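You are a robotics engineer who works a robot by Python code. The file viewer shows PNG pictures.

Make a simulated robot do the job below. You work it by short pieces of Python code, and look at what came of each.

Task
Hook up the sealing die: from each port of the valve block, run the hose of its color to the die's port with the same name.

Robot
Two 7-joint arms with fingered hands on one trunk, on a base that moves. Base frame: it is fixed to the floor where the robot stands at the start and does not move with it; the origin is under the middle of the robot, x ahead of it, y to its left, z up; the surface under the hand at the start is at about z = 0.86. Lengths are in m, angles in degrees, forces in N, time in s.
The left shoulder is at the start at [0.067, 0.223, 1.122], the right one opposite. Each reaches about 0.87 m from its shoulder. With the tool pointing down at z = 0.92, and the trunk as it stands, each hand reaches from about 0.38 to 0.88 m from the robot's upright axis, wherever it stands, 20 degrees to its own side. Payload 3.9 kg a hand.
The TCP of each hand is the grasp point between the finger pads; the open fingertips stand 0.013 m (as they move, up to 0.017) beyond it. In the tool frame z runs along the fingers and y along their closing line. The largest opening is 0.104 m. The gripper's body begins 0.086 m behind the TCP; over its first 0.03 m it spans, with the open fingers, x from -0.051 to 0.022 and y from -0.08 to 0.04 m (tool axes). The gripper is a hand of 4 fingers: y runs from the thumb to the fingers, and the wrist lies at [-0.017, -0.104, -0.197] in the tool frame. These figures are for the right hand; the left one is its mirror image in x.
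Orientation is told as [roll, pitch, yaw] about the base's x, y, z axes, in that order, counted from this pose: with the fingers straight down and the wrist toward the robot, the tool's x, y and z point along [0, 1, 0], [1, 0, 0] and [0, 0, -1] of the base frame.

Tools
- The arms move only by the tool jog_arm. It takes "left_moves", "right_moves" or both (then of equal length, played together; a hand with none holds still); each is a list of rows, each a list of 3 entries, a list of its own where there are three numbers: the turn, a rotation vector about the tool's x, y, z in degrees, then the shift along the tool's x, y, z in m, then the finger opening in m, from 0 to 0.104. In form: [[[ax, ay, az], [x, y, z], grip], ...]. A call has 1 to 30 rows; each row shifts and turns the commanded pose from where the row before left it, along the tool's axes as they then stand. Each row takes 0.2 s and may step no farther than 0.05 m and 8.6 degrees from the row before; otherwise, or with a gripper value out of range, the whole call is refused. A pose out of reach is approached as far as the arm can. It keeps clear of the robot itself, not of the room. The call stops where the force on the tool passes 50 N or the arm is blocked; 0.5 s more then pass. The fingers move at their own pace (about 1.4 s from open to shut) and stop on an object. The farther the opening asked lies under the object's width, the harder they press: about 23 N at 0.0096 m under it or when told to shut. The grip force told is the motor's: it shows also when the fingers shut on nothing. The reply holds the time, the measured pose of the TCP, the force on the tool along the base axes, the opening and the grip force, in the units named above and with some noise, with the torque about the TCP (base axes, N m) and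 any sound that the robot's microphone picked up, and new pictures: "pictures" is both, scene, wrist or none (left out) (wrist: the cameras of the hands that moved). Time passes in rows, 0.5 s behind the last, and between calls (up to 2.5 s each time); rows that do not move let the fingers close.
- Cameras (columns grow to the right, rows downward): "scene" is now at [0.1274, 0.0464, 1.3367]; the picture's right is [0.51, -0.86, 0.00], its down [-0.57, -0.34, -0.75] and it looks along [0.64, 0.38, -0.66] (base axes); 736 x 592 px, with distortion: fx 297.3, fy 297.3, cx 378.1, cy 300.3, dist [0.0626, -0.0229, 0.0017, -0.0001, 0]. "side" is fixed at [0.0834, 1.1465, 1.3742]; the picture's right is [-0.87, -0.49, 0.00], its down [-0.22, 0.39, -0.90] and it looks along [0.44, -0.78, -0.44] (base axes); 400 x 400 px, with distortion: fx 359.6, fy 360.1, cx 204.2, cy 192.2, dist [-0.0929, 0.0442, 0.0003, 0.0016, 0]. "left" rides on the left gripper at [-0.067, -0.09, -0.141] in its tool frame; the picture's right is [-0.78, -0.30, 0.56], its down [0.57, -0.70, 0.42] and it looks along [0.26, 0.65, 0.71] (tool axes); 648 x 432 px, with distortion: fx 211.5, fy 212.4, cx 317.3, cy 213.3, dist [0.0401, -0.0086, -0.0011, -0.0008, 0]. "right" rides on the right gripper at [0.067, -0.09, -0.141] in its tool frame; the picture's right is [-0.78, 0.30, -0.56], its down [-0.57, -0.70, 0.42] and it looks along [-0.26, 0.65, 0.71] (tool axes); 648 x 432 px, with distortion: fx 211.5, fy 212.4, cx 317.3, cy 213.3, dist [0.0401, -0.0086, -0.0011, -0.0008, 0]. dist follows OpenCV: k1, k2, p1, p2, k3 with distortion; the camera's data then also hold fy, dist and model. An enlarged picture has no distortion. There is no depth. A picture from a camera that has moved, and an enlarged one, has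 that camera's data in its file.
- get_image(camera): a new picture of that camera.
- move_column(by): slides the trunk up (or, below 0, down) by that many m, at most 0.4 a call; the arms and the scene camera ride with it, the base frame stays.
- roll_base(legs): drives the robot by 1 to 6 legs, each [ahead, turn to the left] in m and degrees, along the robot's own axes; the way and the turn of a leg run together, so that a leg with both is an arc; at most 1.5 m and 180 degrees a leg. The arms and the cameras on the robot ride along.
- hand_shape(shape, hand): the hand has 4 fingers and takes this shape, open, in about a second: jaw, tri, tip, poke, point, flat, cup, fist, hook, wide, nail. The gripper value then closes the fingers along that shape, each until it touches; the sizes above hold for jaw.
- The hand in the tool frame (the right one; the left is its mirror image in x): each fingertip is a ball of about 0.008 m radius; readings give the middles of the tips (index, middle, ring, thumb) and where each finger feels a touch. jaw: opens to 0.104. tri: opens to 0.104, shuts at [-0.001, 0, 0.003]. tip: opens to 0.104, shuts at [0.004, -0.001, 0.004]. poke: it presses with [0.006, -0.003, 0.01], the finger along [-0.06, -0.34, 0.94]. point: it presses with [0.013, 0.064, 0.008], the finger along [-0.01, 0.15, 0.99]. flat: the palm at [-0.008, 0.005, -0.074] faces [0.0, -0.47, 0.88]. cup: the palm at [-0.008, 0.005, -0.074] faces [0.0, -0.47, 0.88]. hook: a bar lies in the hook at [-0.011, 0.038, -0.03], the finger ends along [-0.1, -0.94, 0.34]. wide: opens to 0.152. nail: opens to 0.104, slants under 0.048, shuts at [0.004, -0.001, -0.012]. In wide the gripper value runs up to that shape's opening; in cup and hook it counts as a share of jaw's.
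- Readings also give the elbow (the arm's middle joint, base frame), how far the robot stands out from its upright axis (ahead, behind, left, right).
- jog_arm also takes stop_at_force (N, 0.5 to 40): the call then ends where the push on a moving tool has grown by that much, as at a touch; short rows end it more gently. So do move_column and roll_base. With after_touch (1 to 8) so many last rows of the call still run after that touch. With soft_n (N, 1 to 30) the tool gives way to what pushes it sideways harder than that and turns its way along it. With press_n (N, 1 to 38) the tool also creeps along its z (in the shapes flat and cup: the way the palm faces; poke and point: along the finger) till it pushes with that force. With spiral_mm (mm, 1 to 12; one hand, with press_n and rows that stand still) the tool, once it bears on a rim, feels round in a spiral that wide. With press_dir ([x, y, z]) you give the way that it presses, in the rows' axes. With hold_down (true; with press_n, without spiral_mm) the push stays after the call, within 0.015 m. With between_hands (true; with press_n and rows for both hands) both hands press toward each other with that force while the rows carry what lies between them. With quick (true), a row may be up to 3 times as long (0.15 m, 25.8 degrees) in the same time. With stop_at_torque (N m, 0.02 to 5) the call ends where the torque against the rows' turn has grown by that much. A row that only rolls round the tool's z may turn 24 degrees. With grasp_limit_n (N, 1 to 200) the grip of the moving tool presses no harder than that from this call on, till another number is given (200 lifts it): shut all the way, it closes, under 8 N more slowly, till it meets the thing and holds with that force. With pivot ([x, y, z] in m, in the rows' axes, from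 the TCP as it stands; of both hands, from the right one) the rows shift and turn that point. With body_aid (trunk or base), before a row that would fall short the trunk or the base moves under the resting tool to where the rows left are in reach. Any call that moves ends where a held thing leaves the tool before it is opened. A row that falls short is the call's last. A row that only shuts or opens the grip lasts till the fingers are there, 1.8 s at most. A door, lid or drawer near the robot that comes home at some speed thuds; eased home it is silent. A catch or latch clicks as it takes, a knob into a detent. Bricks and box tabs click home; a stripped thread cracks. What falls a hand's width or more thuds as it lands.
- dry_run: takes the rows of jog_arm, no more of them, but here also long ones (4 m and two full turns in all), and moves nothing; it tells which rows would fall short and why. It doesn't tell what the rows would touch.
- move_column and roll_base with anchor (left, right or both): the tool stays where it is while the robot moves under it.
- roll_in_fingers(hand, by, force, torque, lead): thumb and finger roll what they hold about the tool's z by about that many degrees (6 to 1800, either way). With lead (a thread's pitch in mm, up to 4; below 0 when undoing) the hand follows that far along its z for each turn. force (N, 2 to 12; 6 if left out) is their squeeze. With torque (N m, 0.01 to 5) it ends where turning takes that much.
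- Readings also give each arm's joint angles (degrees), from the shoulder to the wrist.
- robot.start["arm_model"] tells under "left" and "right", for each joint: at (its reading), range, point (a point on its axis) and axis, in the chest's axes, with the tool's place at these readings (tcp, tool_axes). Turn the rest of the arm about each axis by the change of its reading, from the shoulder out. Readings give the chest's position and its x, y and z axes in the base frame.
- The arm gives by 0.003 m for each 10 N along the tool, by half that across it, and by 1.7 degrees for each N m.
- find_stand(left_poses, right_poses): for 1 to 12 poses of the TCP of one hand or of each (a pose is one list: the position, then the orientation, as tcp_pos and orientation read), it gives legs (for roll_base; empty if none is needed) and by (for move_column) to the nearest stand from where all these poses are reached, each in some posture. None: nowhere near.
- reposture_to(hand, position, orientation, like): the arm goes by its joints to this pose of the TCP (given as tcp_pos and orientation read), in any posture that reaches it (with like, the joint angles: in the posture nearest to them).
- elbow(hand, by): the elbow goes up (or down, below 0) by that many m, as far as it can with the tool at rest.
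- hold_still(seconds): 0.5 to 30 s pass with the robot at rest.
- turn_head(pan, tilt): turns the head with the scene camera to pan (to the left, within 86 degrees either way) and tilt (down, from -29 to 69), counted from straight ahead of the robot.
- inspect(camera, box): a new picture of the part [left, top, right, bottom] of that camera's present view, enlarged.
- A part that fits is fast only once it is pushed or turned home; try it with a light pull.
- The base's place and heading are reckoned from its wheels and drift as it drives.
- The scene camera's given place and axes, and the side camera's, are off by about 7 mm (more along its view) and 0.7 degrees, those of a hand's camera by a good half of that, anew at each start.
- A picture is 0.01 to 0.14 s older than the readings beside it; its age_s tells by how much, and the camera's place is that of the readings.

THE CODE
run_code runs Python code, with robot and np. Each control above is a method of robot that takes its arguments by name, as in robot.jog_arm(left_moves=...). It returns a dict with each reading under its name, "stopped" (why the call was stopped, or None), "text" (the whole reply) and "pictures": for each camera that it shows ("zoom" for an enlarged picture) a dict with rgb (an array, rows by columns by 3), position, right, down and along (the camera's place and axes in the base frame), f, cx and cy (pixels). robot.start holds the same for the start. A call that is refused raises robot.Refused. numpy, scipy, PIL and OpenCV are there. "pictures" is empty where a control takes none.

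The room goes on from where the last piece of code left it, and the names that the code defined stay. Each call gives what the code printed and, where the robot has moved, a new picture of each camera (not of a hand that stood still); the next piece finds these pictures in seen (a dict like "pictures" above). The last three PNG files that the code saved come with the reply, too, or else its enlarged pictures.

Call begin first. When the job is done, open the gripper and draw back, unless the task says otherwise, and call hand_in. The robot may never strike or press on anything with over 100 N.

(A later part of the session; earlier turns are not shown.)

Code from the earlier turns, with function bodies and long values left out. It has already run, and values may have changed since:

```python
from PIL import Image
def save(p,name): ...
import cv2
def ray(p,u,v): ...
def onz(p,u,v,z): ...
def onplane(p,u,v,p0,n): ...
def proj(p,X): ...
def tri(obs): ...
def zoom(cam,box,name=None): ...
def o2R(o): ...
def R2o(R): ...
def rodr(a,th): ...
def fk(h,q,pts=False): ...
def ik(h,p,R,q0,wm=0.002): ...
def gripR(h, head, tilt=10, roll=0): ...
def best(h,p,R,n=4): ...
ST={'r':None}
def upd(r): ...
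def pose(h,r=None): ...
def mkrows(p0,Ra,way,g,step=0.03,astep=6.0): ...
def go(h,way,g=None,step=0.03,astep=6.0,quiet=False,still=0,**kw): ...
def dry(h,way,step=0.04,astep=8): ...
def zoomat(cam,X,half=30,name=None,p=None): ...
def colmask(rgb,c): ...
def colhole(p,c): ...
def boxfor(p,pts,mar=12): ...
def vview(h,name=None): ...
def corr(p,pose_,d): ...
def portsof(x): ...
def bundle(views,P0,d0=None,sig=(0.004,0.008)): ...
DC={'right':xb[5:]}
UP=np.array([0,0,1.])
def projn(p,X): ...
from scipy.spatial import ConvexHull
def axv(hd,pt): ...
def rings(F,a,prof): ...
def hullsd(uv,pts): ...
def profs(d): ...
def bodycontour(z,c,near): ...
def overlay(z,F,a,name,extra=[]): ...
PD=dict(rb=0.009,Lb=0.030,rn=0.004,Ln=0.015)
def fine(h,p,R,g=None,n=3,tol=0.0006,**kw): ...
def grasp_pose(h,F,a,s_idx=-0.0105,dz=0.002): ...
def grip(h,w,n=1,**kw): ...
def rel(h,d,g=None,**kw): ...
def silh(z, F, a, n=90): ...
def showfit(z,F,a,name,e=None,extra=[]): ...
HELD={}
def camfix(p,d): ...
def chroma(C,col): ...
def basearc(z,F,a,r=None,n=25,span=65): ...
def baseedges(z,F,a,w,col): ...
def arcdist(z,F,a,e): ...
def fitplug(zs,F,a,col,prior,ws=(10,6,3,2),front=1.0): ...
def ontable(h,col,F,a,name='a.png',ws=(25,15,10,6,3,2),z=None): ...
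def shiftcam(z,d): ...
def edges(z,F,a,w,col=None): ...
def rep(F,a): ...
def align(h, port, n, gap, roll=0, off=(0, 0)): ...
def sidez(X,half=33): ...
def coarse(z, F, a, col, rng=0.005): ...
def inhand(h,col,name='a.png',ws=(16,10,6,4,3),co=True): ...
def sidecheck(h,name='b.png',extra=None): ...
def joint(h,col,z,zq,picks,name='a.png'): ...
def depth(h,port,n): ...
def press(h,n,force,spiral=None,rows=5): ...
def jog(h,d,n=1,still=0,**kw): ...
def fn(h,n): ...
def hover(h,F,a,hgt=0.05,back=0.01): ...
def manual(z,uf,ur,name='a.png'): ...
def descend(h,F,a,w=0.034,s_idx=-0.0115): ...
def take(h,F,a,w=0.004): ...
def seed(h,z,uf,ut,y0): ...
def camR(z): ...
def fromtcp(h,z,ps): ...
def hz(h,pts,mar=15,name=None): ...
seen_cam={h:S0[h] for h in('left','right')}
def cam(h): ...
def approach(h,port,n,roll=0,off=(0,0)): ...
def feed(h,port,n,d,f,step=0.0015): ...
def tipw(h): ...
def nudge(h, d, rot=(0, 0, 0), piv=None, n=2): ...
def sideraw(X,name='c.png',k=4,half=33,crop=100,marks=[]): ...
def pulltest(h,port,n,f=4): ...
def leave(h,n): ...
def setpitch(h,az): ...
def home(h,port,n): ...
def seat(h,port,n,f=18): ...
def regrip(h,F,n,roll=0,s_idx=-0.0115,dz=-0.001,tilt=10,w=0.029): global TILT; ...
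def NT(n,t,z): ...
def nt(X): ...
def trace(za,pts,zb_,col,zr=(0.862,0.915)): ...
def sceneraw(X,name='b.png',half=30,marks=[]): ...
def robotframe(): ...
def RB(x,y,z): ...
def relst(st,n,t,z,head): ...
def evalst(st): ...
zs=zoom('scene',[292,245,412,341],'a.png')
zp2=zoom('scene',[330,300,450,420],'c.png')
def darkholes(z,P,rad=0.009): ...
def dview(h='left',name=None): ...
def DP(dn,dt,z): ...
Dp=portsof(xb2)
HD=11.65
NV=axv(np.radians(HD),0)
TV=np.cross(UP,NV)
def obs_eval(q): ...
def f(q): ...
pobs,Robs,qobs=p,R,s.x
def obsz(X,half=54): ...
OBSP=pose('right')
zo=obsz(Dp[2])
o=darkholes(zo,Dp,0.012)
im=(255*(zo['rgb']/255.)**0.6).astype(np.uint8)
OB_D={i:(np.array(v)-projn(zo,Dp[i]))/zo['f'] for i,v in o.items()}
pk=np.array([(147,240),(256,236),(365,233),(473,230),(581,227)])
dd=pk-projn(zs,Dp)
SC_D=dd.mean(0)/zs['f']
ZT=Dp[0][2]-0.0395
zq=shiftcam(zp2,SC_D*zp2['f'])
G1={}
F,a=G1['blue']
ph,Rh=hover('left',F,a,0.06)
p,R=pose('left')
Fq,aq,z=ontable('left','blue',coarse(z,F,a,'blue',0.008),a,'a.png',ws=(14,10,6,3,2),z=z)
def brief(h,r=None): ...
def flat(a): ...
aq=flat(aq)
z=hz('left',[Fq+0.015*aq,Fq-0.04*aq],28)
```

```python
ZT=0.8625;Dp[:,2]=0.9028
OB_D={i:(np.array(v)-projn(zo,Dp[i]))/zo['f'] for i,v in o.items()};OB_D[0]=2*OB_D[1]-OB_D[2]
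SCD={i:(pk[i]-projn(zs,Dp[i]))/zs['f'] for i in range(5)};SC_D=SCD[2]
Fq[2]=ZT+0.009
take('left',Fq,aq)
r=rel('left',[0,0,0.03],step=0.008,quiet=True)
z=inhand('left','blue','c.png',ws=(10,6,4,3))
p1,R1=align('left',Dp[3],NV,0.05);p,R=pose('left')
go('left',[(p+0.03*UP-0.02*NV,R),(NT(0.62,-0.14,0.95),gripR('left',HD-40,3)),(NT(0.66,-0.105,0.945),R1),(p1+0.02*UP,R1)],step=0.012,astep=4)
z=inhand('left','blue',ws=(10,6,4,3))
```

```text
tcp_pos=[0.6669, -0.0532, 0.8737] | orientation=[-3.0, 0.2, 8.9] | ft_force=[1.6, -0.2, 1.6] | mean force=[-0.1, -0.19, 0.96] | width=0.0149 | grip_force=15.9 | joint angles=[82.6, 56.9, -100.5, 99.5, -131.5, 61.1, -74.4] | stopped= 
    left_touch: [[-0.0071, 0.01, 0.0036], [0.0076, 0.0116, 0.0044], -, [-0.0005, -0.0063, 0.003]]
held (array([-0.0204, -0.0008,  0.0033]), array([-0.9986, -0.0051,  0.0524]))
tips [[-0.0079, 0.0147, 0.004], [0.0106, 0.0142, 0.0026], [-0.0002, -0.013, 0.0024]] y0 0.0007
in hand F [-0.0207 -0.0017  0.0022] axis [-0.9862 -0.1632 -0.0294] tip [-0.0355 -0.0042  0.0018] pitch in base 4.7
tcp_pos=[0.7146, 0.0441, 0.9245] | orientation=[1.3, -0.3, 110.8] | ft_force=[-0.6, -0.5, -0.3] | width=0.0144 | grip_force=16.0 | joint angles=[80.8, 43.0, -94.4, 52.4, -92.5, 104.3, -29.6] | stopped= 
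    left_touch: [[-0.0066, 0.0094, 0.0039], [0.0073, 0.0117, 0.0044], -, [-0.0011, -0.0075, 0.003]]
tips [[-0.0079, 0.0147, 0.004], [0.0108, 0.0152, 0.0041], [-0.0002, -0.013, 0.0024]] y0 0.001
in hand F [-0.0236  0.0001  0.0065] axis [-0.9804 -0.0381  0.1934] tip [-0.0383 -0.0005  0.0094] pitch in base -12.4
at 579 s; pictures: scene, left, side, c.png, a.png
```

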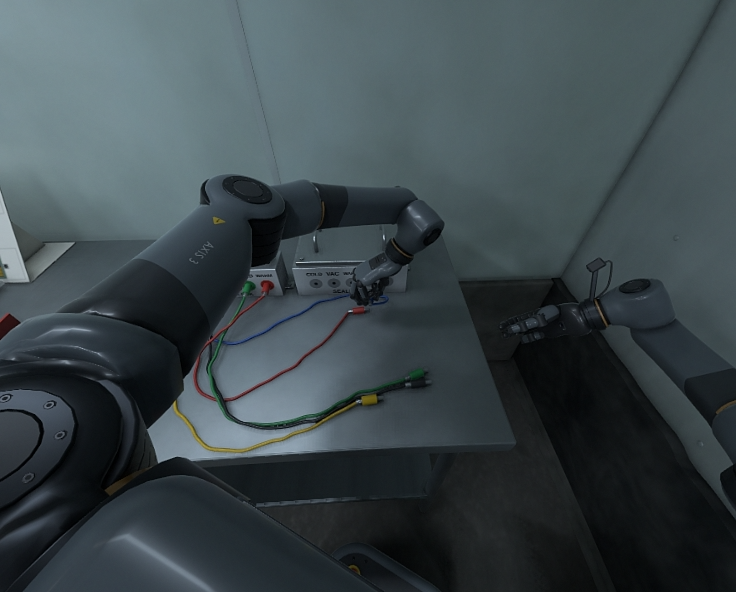

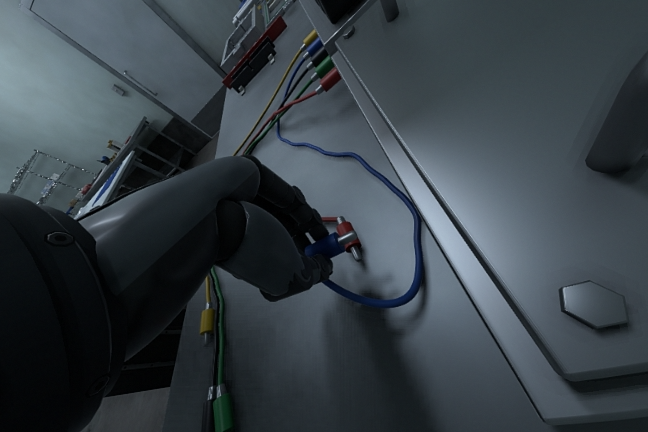

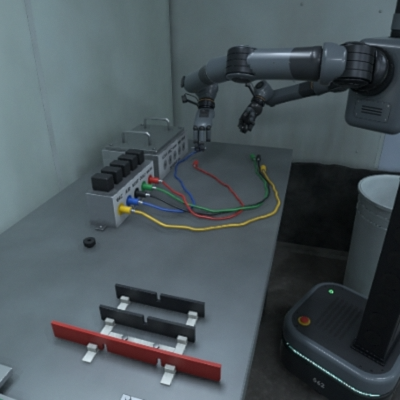

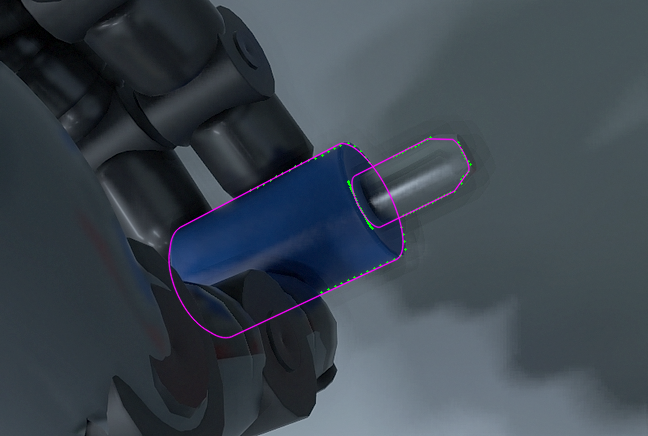

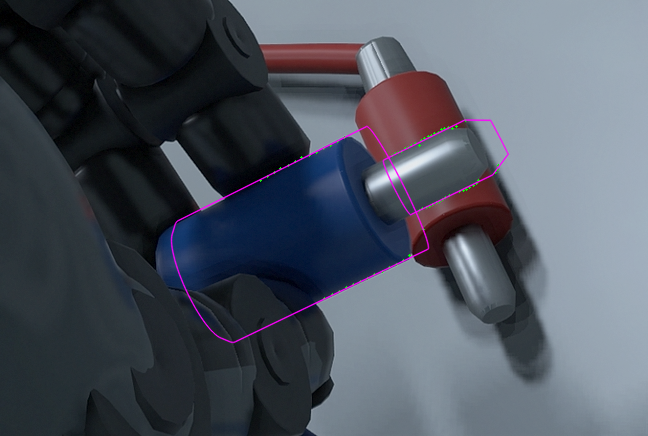

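```python
def obsraw(i,name='b.png',back=0.025,marks=None,half=54,held=None):
    z=obsz(Dp[i]-back*NV,half);z=shiftcam(z,OB_D[i]*z['f']);k=2
    im=(255*np.clip(z['rgb']/200.,0,1)**0.6).astype(np.uint8);u,v=projn(z,Dp[i]-back*NV).round().astype(int);cw=170 if half==54 else 210
    u=int(np.clip(u,cw,648-cw));v=int(np.clip(v,cw,im.shape[0]-cw));im=cv2.resize(im[v-cw:v+cw,u-cw:u+cw],None,fx=k,fy=k,interpolation=cv2.INTER_CUBIC)
    z['f']*=k;z['cx']=(z['cx']-u+cw+0.5)*k-0.5;z['cy']=(z['cy']-v+cw+0.5)*k-0.5
    # turn the picture upright
    H=im.shape[0];im=np.ascontiguousarray(np.rot90(im,-1));r_,d_=z['right'],z['down'];z['right'],z['down']=-d_,r_;z['cx'],z['cy']=H-1-z['cy'],z['cx'];z['rgb']=im.copy()
    for X in (marks if marks is not None else [Dp[i]-NV*s for s in(0,0.005,0.01,0.02,0.05,0.06)]): cv2.drawMarker(im,tuple(int(a) for a in projn(z,X).round()),(255,0,255),cv2.MARKER_CROSS,10,1)
    if held:
        p,R=pose('left');F,a=p+R@HELD['left'][0],R@HELD['left'][1]
        for pr in profs(PD):
            uv=projn(z,rings(F,a,pr));Hh=uv[ConvexHull(uv).vertices];cv2.polylines(im,[(Hh*16).astype(np.int32)],True,(0,255,255),1,cv2.LINE_AA,4)
        cv2.drawMarker(im,tuple(int(x) for x in projn(z,F-0.041*a).round()),(0,255,255),cv2.MARKER_CROSS,10,1)
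    Image.fromarray(im).save(name);return z
HELD['left']=(np.array([-0.0207,-0.0017,0.0022]),np.array([-0.9862,-0.1632,-0.0294]))
z=inhand('left','blue',ws=(4,3,2),co=False)
zo=obsraw(3,back=0.06,held=True)
c=corr(fromtcp('right',robot.get_image(camera='right')['pictures']['right'],OBSP),OBSP,DC['right'])
zh=zoom('right',[10,20,170,190],'c.png');zh=corr(fromtcp('right',zh,OBSP),OBSP,DC['right'])
```

```text
tips [[-0.0079, 0.0147, 0.004], [0.0108, 0.0152, 0.0041], [-0.0002, -0.013, 0.0024]] y0 0.001
in hand F [-0.0206 -0.0015  0.003 ] axis [-0.9831 -0.1755 -0.0528] tip [-0.0353 -0.0041  0.0022] pitch in base 1.8
at 580 s; pictures: scene, side, a.png, b.png, c.png
```

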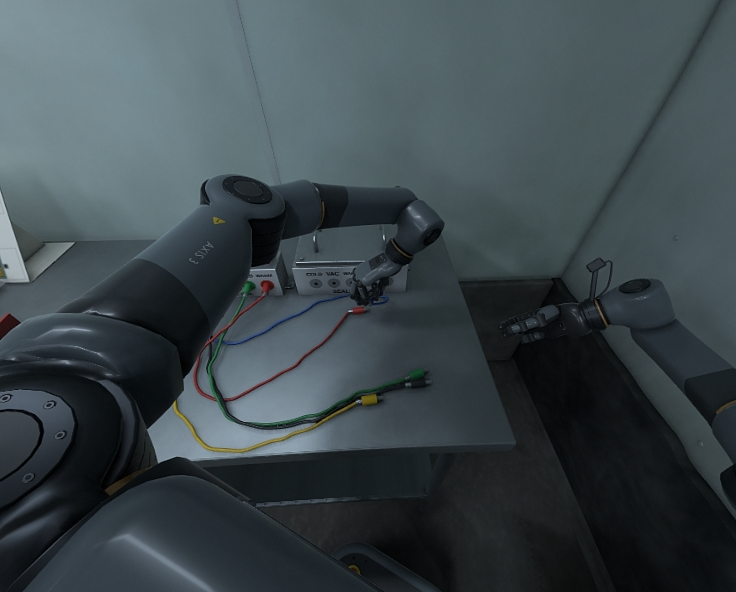

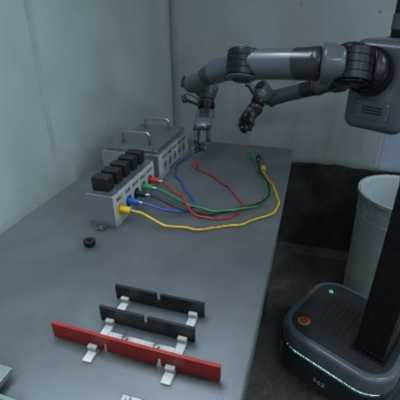

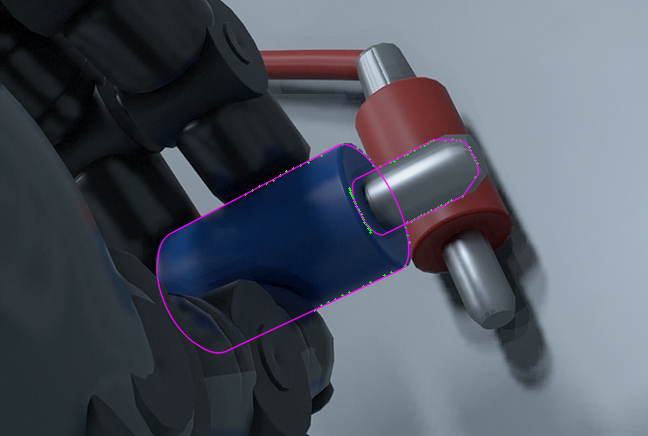

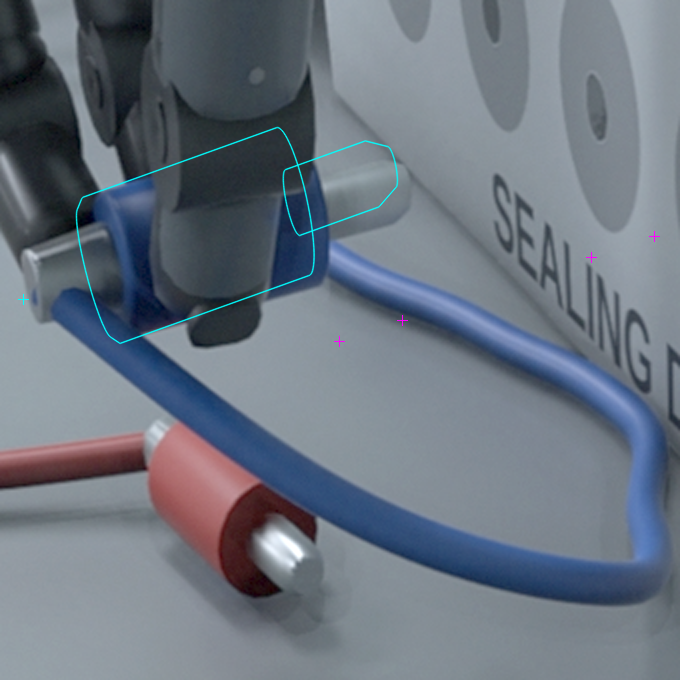

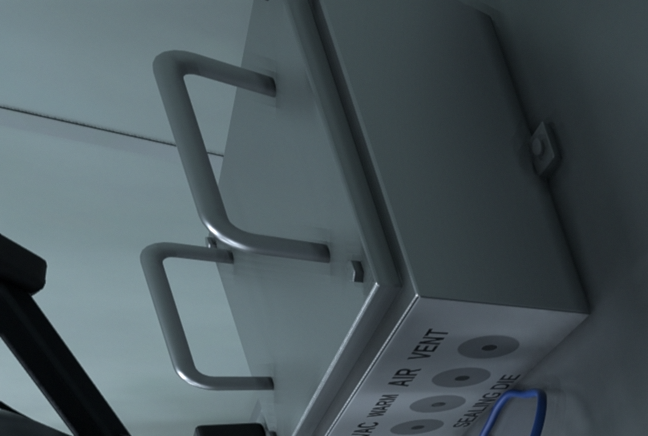

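```python
joint('left','blue',z,zo,[(0.015,(406,193)),(-0.041,(35,288))])
zh=shiftcam(zh,OB_D[4]*zh['f'])
for uv in [(419,296),(588,314)]: print('corner',nt(onplane(zh,*uv,Dp[0],NV)))
Lc=onplane(zh,378,283,Dp[0]+0.006*NV,NV);print('lid',nt(Lc))
ft=onz(zh,329,253,Lc[2]);print('foot',nt(ft),nt(onz(zh,272,384,Lc[2])),nt(onz(zh,276,88,Lc[2])))
print('top',nt(onplane(zh,200,215,ft,TV)),nt(onplane(zh,154,68,ft,TV)))
zo=obsraw(3,back=0.06,held=True)
```

```text
joint F [-0.0214  0.0002  0.0061] axis [-0.9913 -0.1202  0.0528] tip [-0.0362 -0.0016  0.0069] pitch -4.3 [-0.7 -5.2 -0.3 -3.3]
corner [ 0.7932 -0.2036  0.9553]
corner [ 0.7932 -0.203   0.8637]
lid [ 0.7992 -0.2015  0.97  ]
foot [ 0.8422 -0.1544  0.97  ] [0.8424 0.0212 0.97  ] [ 0.9381 -0.1555  0.97  ]
top [ 0.8529 -0.1544  1.0141] [ 0.9292 -0.1544  1.0139]
at 580 s; pictures: a.png, b.png
```

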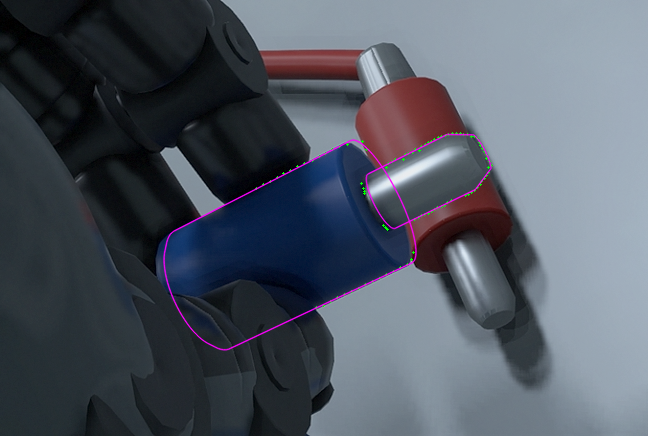

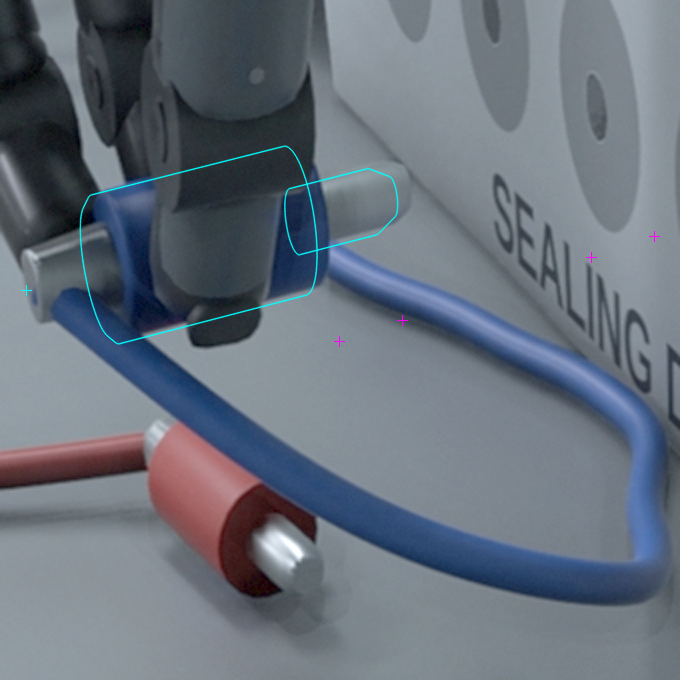

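```python
def approach(h,port,n,roll=0,off=(0,0),gap=0.008):
    p1,R1=align(h,port,n,gap,roll,off)
    go(h,[(p1-0.02*n,R1)],step=0.01,astep=3,quiet=True,stop_at_force=5);go(h,[(p1-0.003*n,R1)],step=0.006,quiet=True,stop_at_force=5);fine(h,p1,R1,n=2);depth(h,port,n);brief(h);return p1,R1
def look(i,ms=(0,0.005,0.01,0.02,0.05,0.06)):
    global SC_D
    mk=[Dp[i]-NV*s for s in ms];SC_D=SCD[i]
    zo=obsraw(i,'b.png',back=0.022,marks=mk);zs_=sceneraw(Dp[i]-0.025*NV,'c.png',marks=mk+list(Dp));return zo,zs_
approach('left',Dp[3],NV);zo,zs_=look(3)
```

```text
depth -8.4 mm, side 0.4, up 0.6 | force n,t,z [ 1.1  0.2 -1. ]
tcp_pos=[0.7539, 0.0491, 0.9084] | orientation=[-3.0, -0.4, 108.9] | ft_force=[1.0, 0.4, -1.0] | width=0.0143 | grip_force=15.5 | joint angles=[80.1, 37.0, -95.9, 41.1, -96.5, 100.0, -34.6] | stopped= 
    left_touch: [[-0.0076, 0.0092, 0.0041], [0.0068, 0.0107, 0.0035], -, [-0.0012, -0.0065, 0.0027]]
at 584 s; pictures: scene, left, side, b.png, c.png
```

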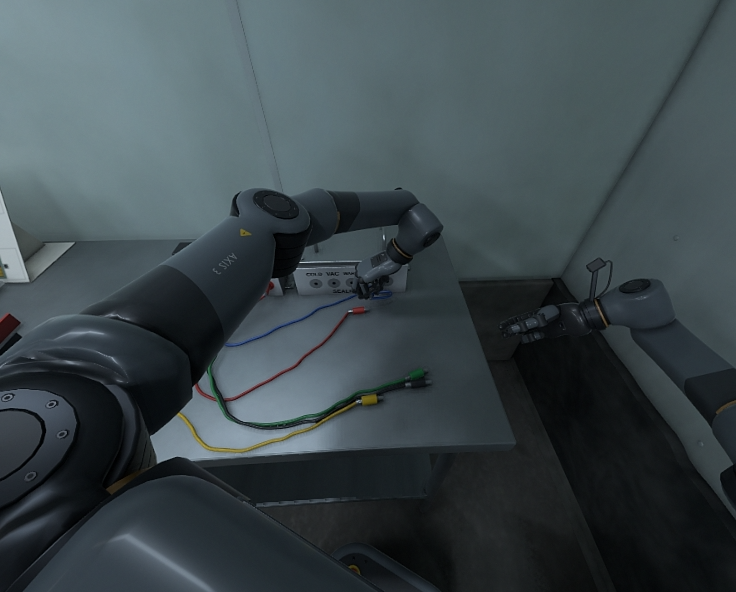

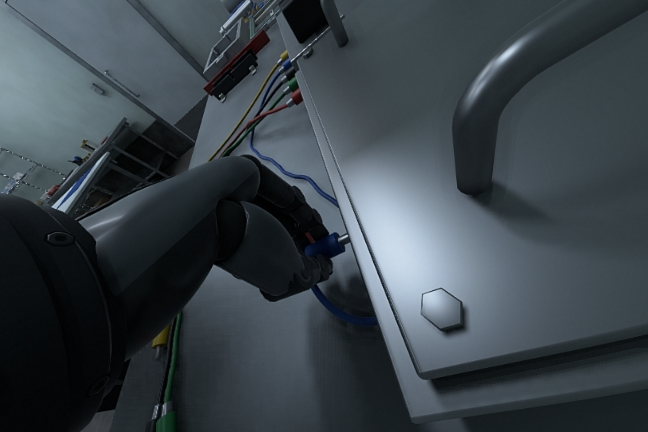

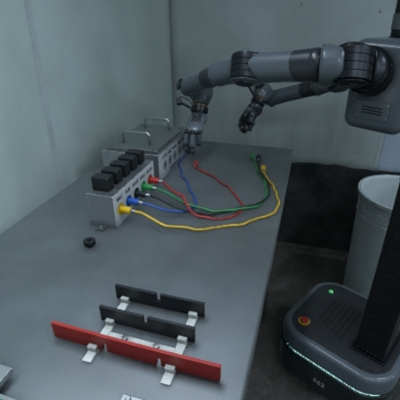

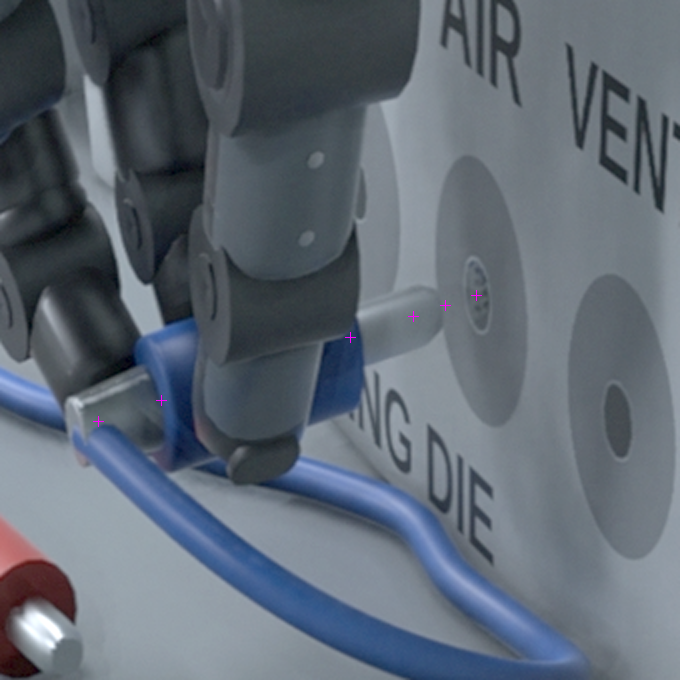

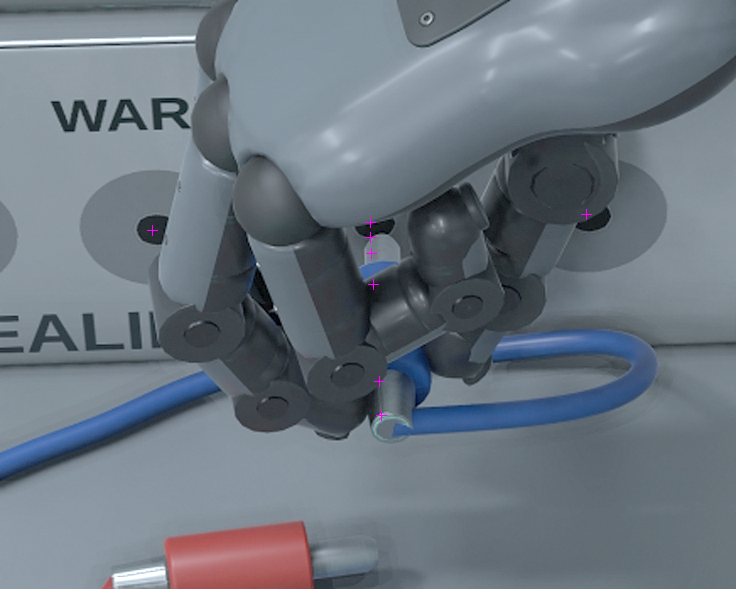

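```python
nudge('left',0.0014*TV-0.0005*UP)
d=feed('left',Dp[3],NV,0.016,5)
if d>0.0035: print('snap:',home('left',Dp[3],NV))
zo,zs_=look(3,(0,0.041))
```

```text
tcp_pos=[0.7671, 0.0519, 0.9062] | orientation=[-3.2, -0.3, 108.8] | ft_force=[-3.4, 0.4, 0.5] | width=0.0128 | grip_force=22.4 | joint angles=[79.8, 34.2, -96.0, 34.5, -96.9, 99.4, -38.3] | stopped= stopped in row 11 (left hand): the force on the tool changed by as much as was asked; the 
    left_touch: [[-0.0068, 0.0098, 0.0045], [0.0081, 0.0107, 0.0039], -, [-0.0018, -0.007, 0.0027]]
depth 5.1 mm, side 0.4, up -1.5 | force n,t,z [-3.2  1.1  0.5]
depth 5.1 mm, side 0.4, up -1.5 | force n,t,z [-3.2  1.1  0.5]
tcp_pos=[0.7754, 0.0542, 0.9062] | orientation=[-2.7, -0.4, 109.0] | ft_force=[-11.6, -0.1, 2.7] | width=0.0125 | grip_force=21.2 | joint angles=[79.5, 31.3, -96.1, 28.3, -97.2, 99.2, -41.9] | stopped= 
    left_touch: [[-0.0063, 0.0106, 0.0047], [0.0081, 0.0109, 0.0035], -, [0.0009, -0.0074, 0.0028]]
depth 13.6 mm, side 1.1, up -1.8 | force n,t,z [-11.4   2.2   2.7]
tcp_pos=[0.7776, 0.0554, 0.9071] | orientation=[-2.4, -0.6, 109.3] | ft_force=[-8.6, 0.2, 3.2] | width=0.0124 | grip_force=20.7 | joint angles=[79.4, 29.6, -96.1, 24.9, -97.2, 99.6, -43.4] | stopped= stopped in row 5 (left hand): the force on the tool changed by as much as was asked; the c
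    left_touch: [[-0.0075, 0.0103, 0.0056], [0.0077, 0.0116, 0.0043], -, [-0.0002, -0.0065, 0.003]]
    heard: snap
depth 16.0 mm, side 2.0, up -1.1 | force n,t,z [-8.4  1.9  3.2]
snap: True
at 593 s; pictures: scene, left, side, b.png, c.png
```

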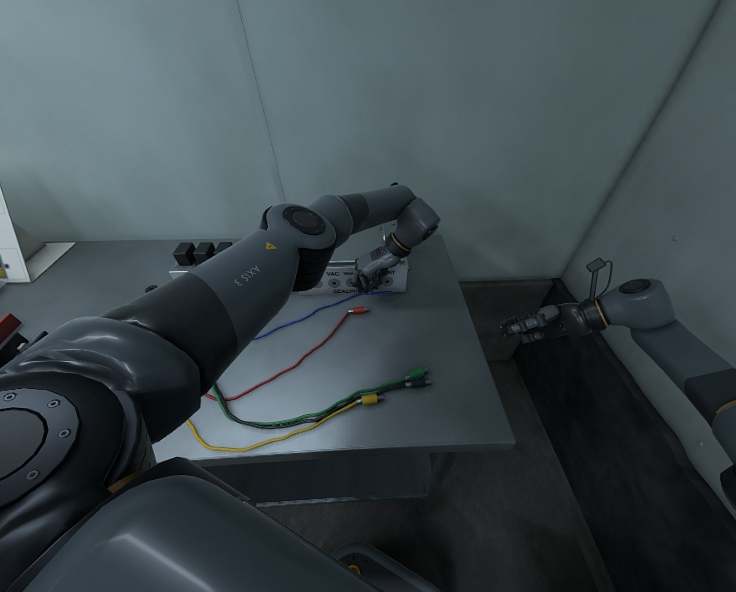

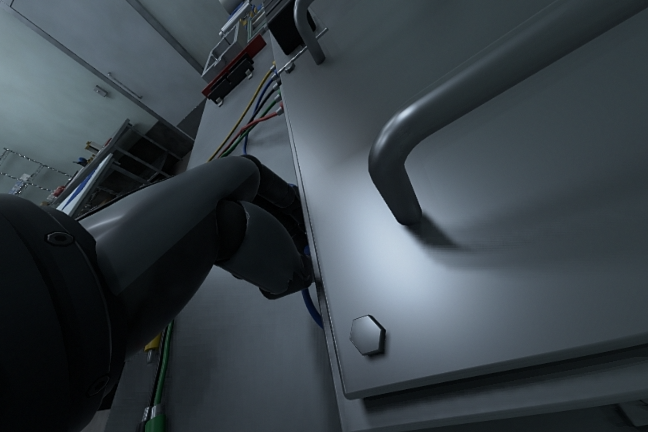

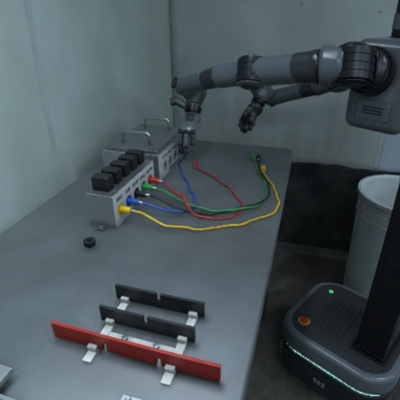

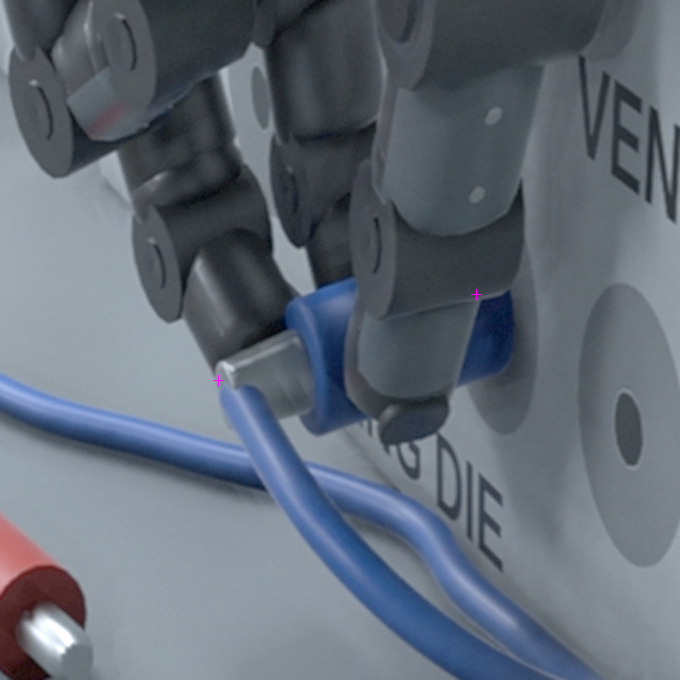

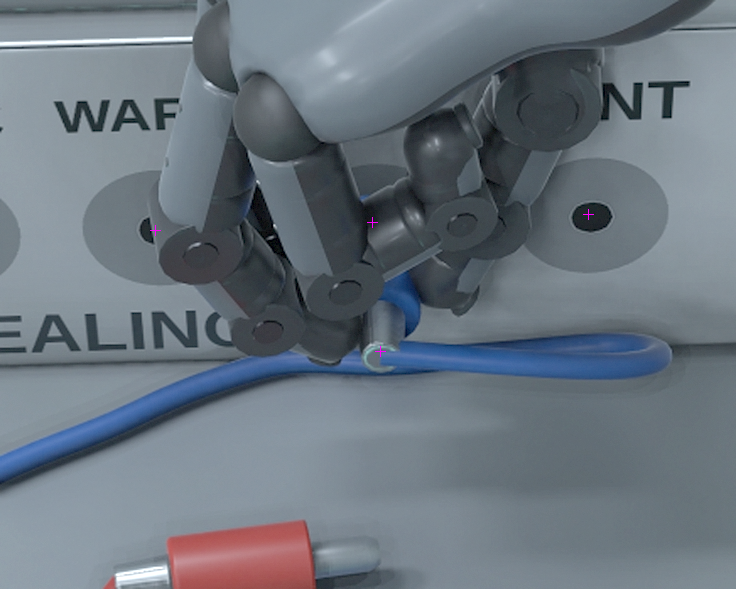

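```python
def leave(h,n,w=0.026):
    grip(h,w);rel(h,0.035*UP-0.005*n,step=0.01,quiet=True,stop_at_force=5);rel(h,-0.06*n+0.03*UP,quiet=True)
seat('left',Dp[3],NV,16)
if pulltest('left',Dp[3],NV):
    leave('left',NV)
    zo=obsraw(3,'b.png',back=0.022,marks=[Dp[3],Dp[3]-0.041*NV])
    F,a=G1['red'];F[2]=ZT+0.009;ph,Rh=hover('left',F,a,0.07)
    go('left',[(ph+0.03*UP-0.02*NV,Rh),(ph,Rh)],0.032)
    z=hz('left',[F+0.015*a,F-0.035*a],25)
    Fq,aq,z=ontable('left','red',coarse(z,F,a,'red',0.008),a,'a.png',ws=(14,10,6,3,2),z=z);print(nt(Fq))
```

```text
depth 16.2 mm, side 1.8, up -1.2 | force n,t,z [-12.1   3.1   3.4]
depth 16.4 mm, side 2.1, up -1.0 | force n,t,z [-14.7   2.9   3.6]
depth 16.3 mm, side 1.0, up -1.2 | force n,t,z [-18.5   2.3   3.5]
depth 15.0 mm, side 1.4, up -0.9 | force n,t,z [ 5.  -0.1  4.1]
holds
tcp_pos=[0.7126, 0.088, 0.9457] | orientation=[-3.0, 0.2, 19.2] | ft_force=[0.9, -0.2, -0.3] | width=0.03 | grip_force=0.1 | joint angles=[87.6, 80.7, -102.9, 103.8, -122.1, 57.0, -86.1] | stopped= 
red F [0.7234 0.0637 0.8714] head -71.9 pitch 2.4
[ 0.7214 -0.0837  0.8714]
at 612 s; pictures: scene, left, side, b.png, a.png
```

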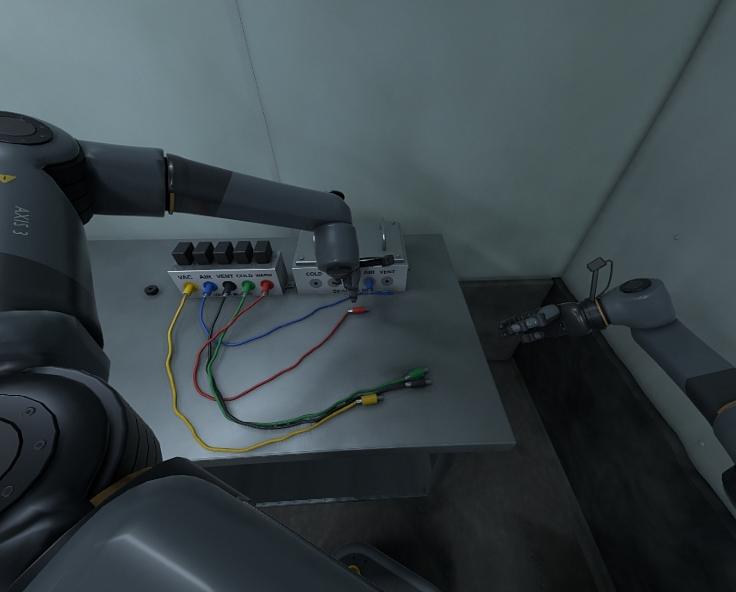

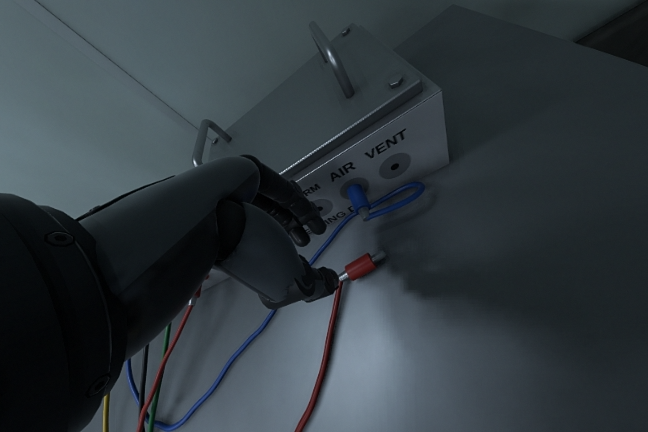

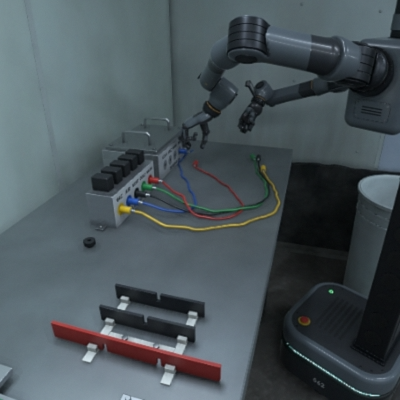

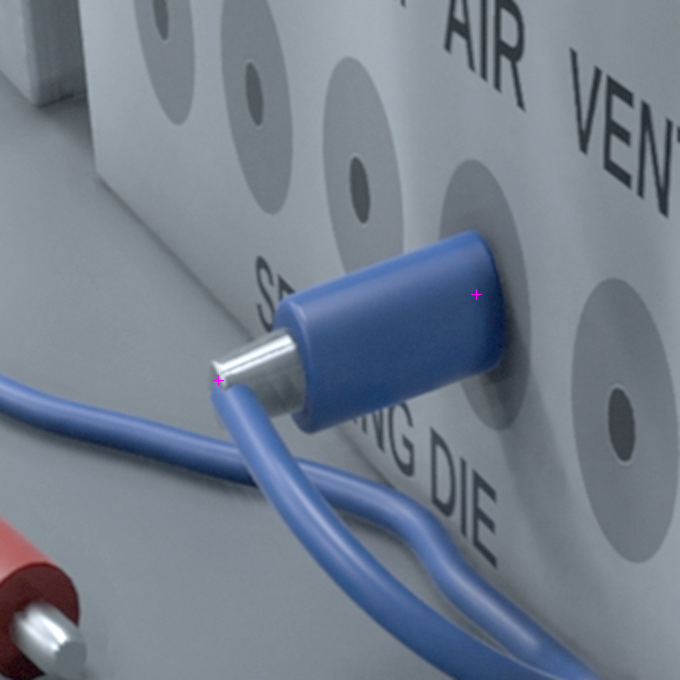

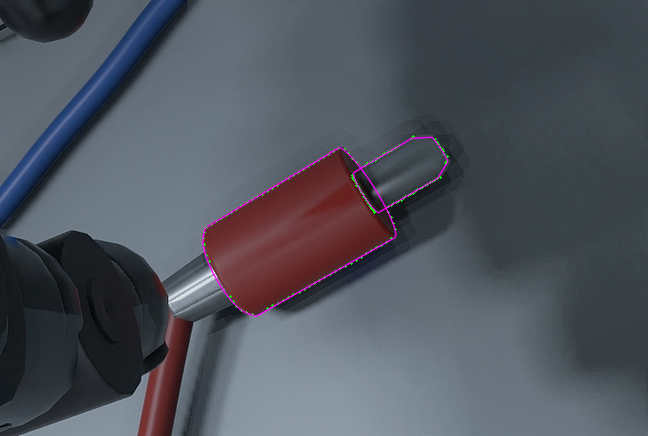

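```python
aq=flat(aq)
pg,Rg=descend('left',Fq,aq,w=0.031,s_idx=-0.009)
jog('left',-0.0008*UP,still=2)
take('left',Fq,aq)
p,R=pose('left');go('left',[(p+0.015*UP-0.005*NV,R),(p+0.04*UP-0.04*NV,R)],step=0.008,quiet=True)
z=inhand('left','red','c.png',ws=(10,6,4,3))
p1,R1=align('left',Dp[2],NV,0.05)
go('left',[(NT(0.67,-0.055,0.935),gripR('left',HD-40,3)),(p1+0.02*UP,R1)],step=0.012,astep=4)
z=inhand('left','red',ws=(6,4,3),co=False);zo=obsraw(2,back=0.06,held=True)
```

```text
tcp_pos=[0.7178, 0.0795, 0.8733] | orientation=[-3.0, 0.1, 18.2] | ft_force=[-0.2, 1.0, -0.8] | width=0.0308 | grip_force=0.1 | joint angles=[80.3, 72.0, -103.4, 96.9, -129.0, 52.7, -80.0] | stopped= stopped in row 9 (left hand): the force on the tool changed by as much as was asked; the c
    left_touch: [-, [0.016, 0.0215, 0.0119], -, -]
expected z 0.874990417902146
tcp_pos=[0.7167, 0.0802, 0.8718] | orientation=[-3.0, 0.2, 18.2] | ft_force=[-0.6, -0.2, 1.5] | mean force=[0.04, 0.22, 0.57] | width=0.015 | grip_force=23.2 | joint angles=[80.2, 72.1, -103.4, 96.9, -129.0, 52.5, -80.0] | stopped= 
    left_touch: [[-0.0084, 0.0093, 0.0032], [0.011, 0.0098, 0.004], -, [-0.0002, -0.0078, 0.0016]]
held (array([-0.0178,  0.0012,  0.0013]), array([-0.9986, -0.0016,  0.0523]))
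tips [[-0.0084, 0.0149, 0.0031], [0.0106, 0.0158, 0.0028], [-0.0005, -0.0126, 0.0021]] y0 0.0014
in hand F [-0.0164  0.0018  0.0029] axis [-0.9998 -0.0052 -0.02  ] tip [-0.0314  0.0017  0.0026] pitch in base 4.1
tcp_pos=[0.7094, 0.0887, 0.9236] | orientation=[0.9, 0.0, 101.8] | ft_force=[-1.1, 0.4, 0.6] | width=0.0149 | grip_force=22.9 | joint angles=[80.3, 53.5, -94.2, 66.1, -97.8, 100.8, -34.2] | stopped= 
    left_touch: [[-0.0072, 0.0112, 0.0037], [0.0115, 0.0112, 0.0027], -, [0.0, -0.0084, 0.0019]]
tips [[-0.0074, 0.0141, 0.0042], [0.0106, 0.0158, 0.0028], [-0.0012, -0.0134, 0.0016]] y0 0.0008
in hand F [-0.0169  0.0017  0.0021] axis [-0.9998  0.0171 -0.0135] tip [-0.0319  0.0019  0.0019] pitch in base -0.1
at 629 s; pictures: scene, left, side, c.png, a.png, b.png
```

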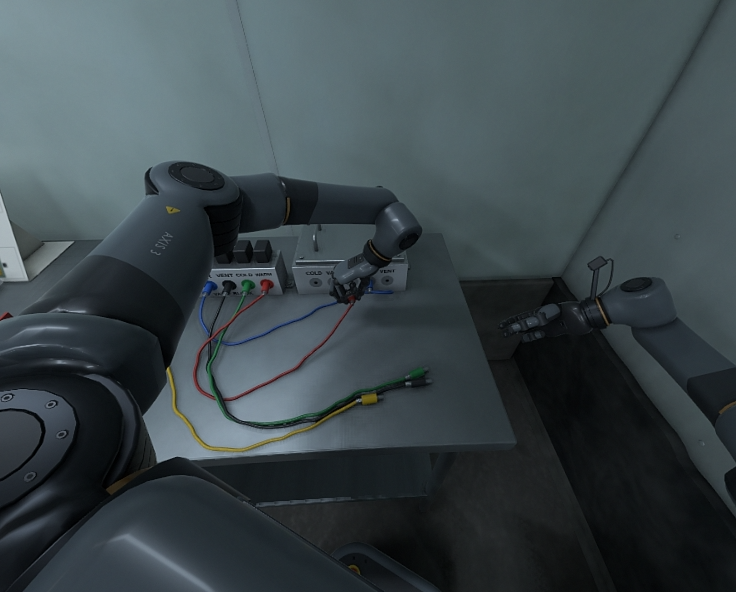

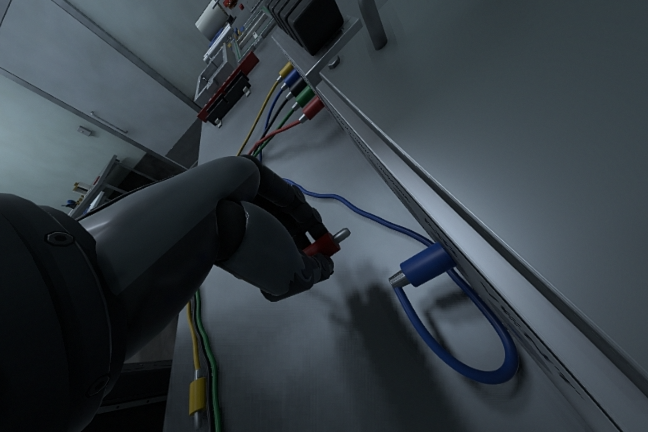

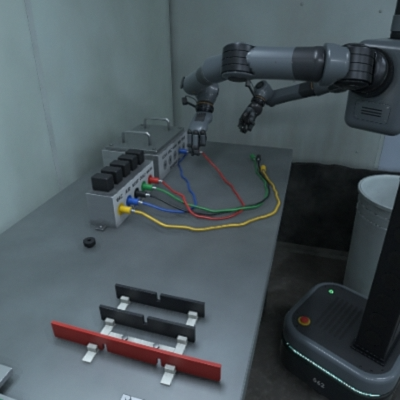

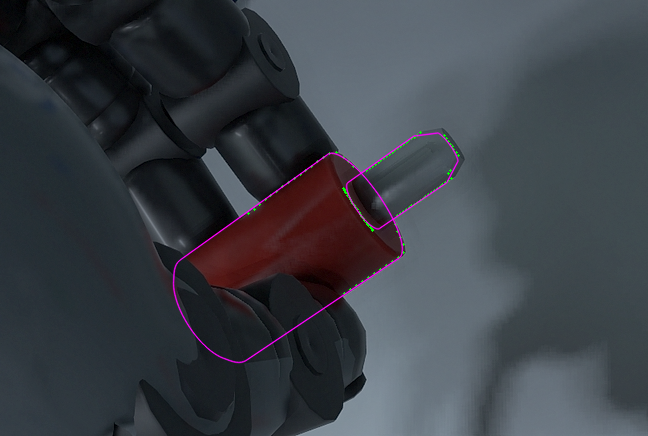

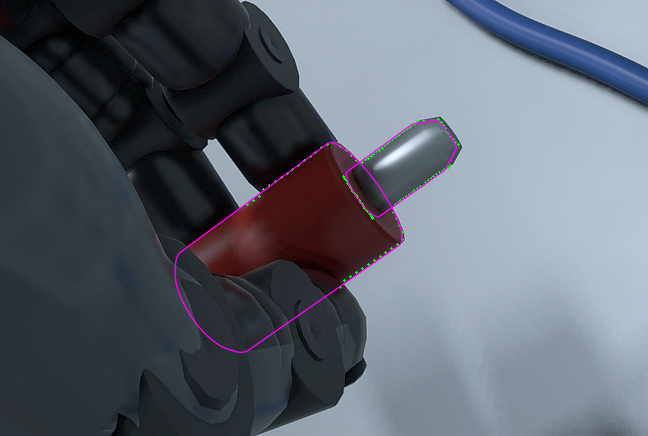

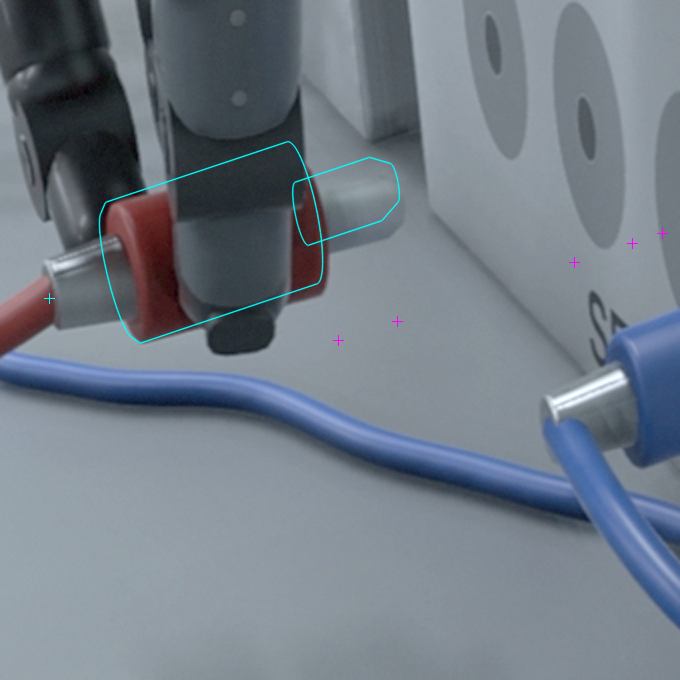

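```python
joint('left','red',z,zo,[(0.015,(402,203)),(-0.041,(52,295))])
setpitch('left',max(HELD['left'][1][2],0.06))
approach('left',Dp[2],NV,off=(0.0008,-0.0003));zo,zs_=look(2)
```

```text
joint F [-0.017   0.0035  0.0048] axis [-0.9975  0.0477  0.0529] tip [-0.0319  0.0042  0.0056] pitch -3.9 [-0.4 -3.8 -0.1 -1. ]
depth -8.6 mm, side 0.9, up 0.0 | force n,t,z [-0.6 -0.8 -0.5]
tcp_pos=[0.7478, 0.098, 0.9063] | orientation=[-3.8, 0.0, 98.9] | ft_force=[-0.4, -0.9, -0.5] | width=0.0148 | grip_force=23.2 | joint angles=[79.4, 50.4, -95.2, 59.5, -102.4, 95.2, -37.4] | stopped= 
    left_touch: [[-0.0079, 0.01, 0.004], [0.0113, 0.009, 0.0033], -, [0.0003, -0.0073, 0.0033]]
at 633 s; pictures: scene, left, side, a.png, b.png, c.png
```

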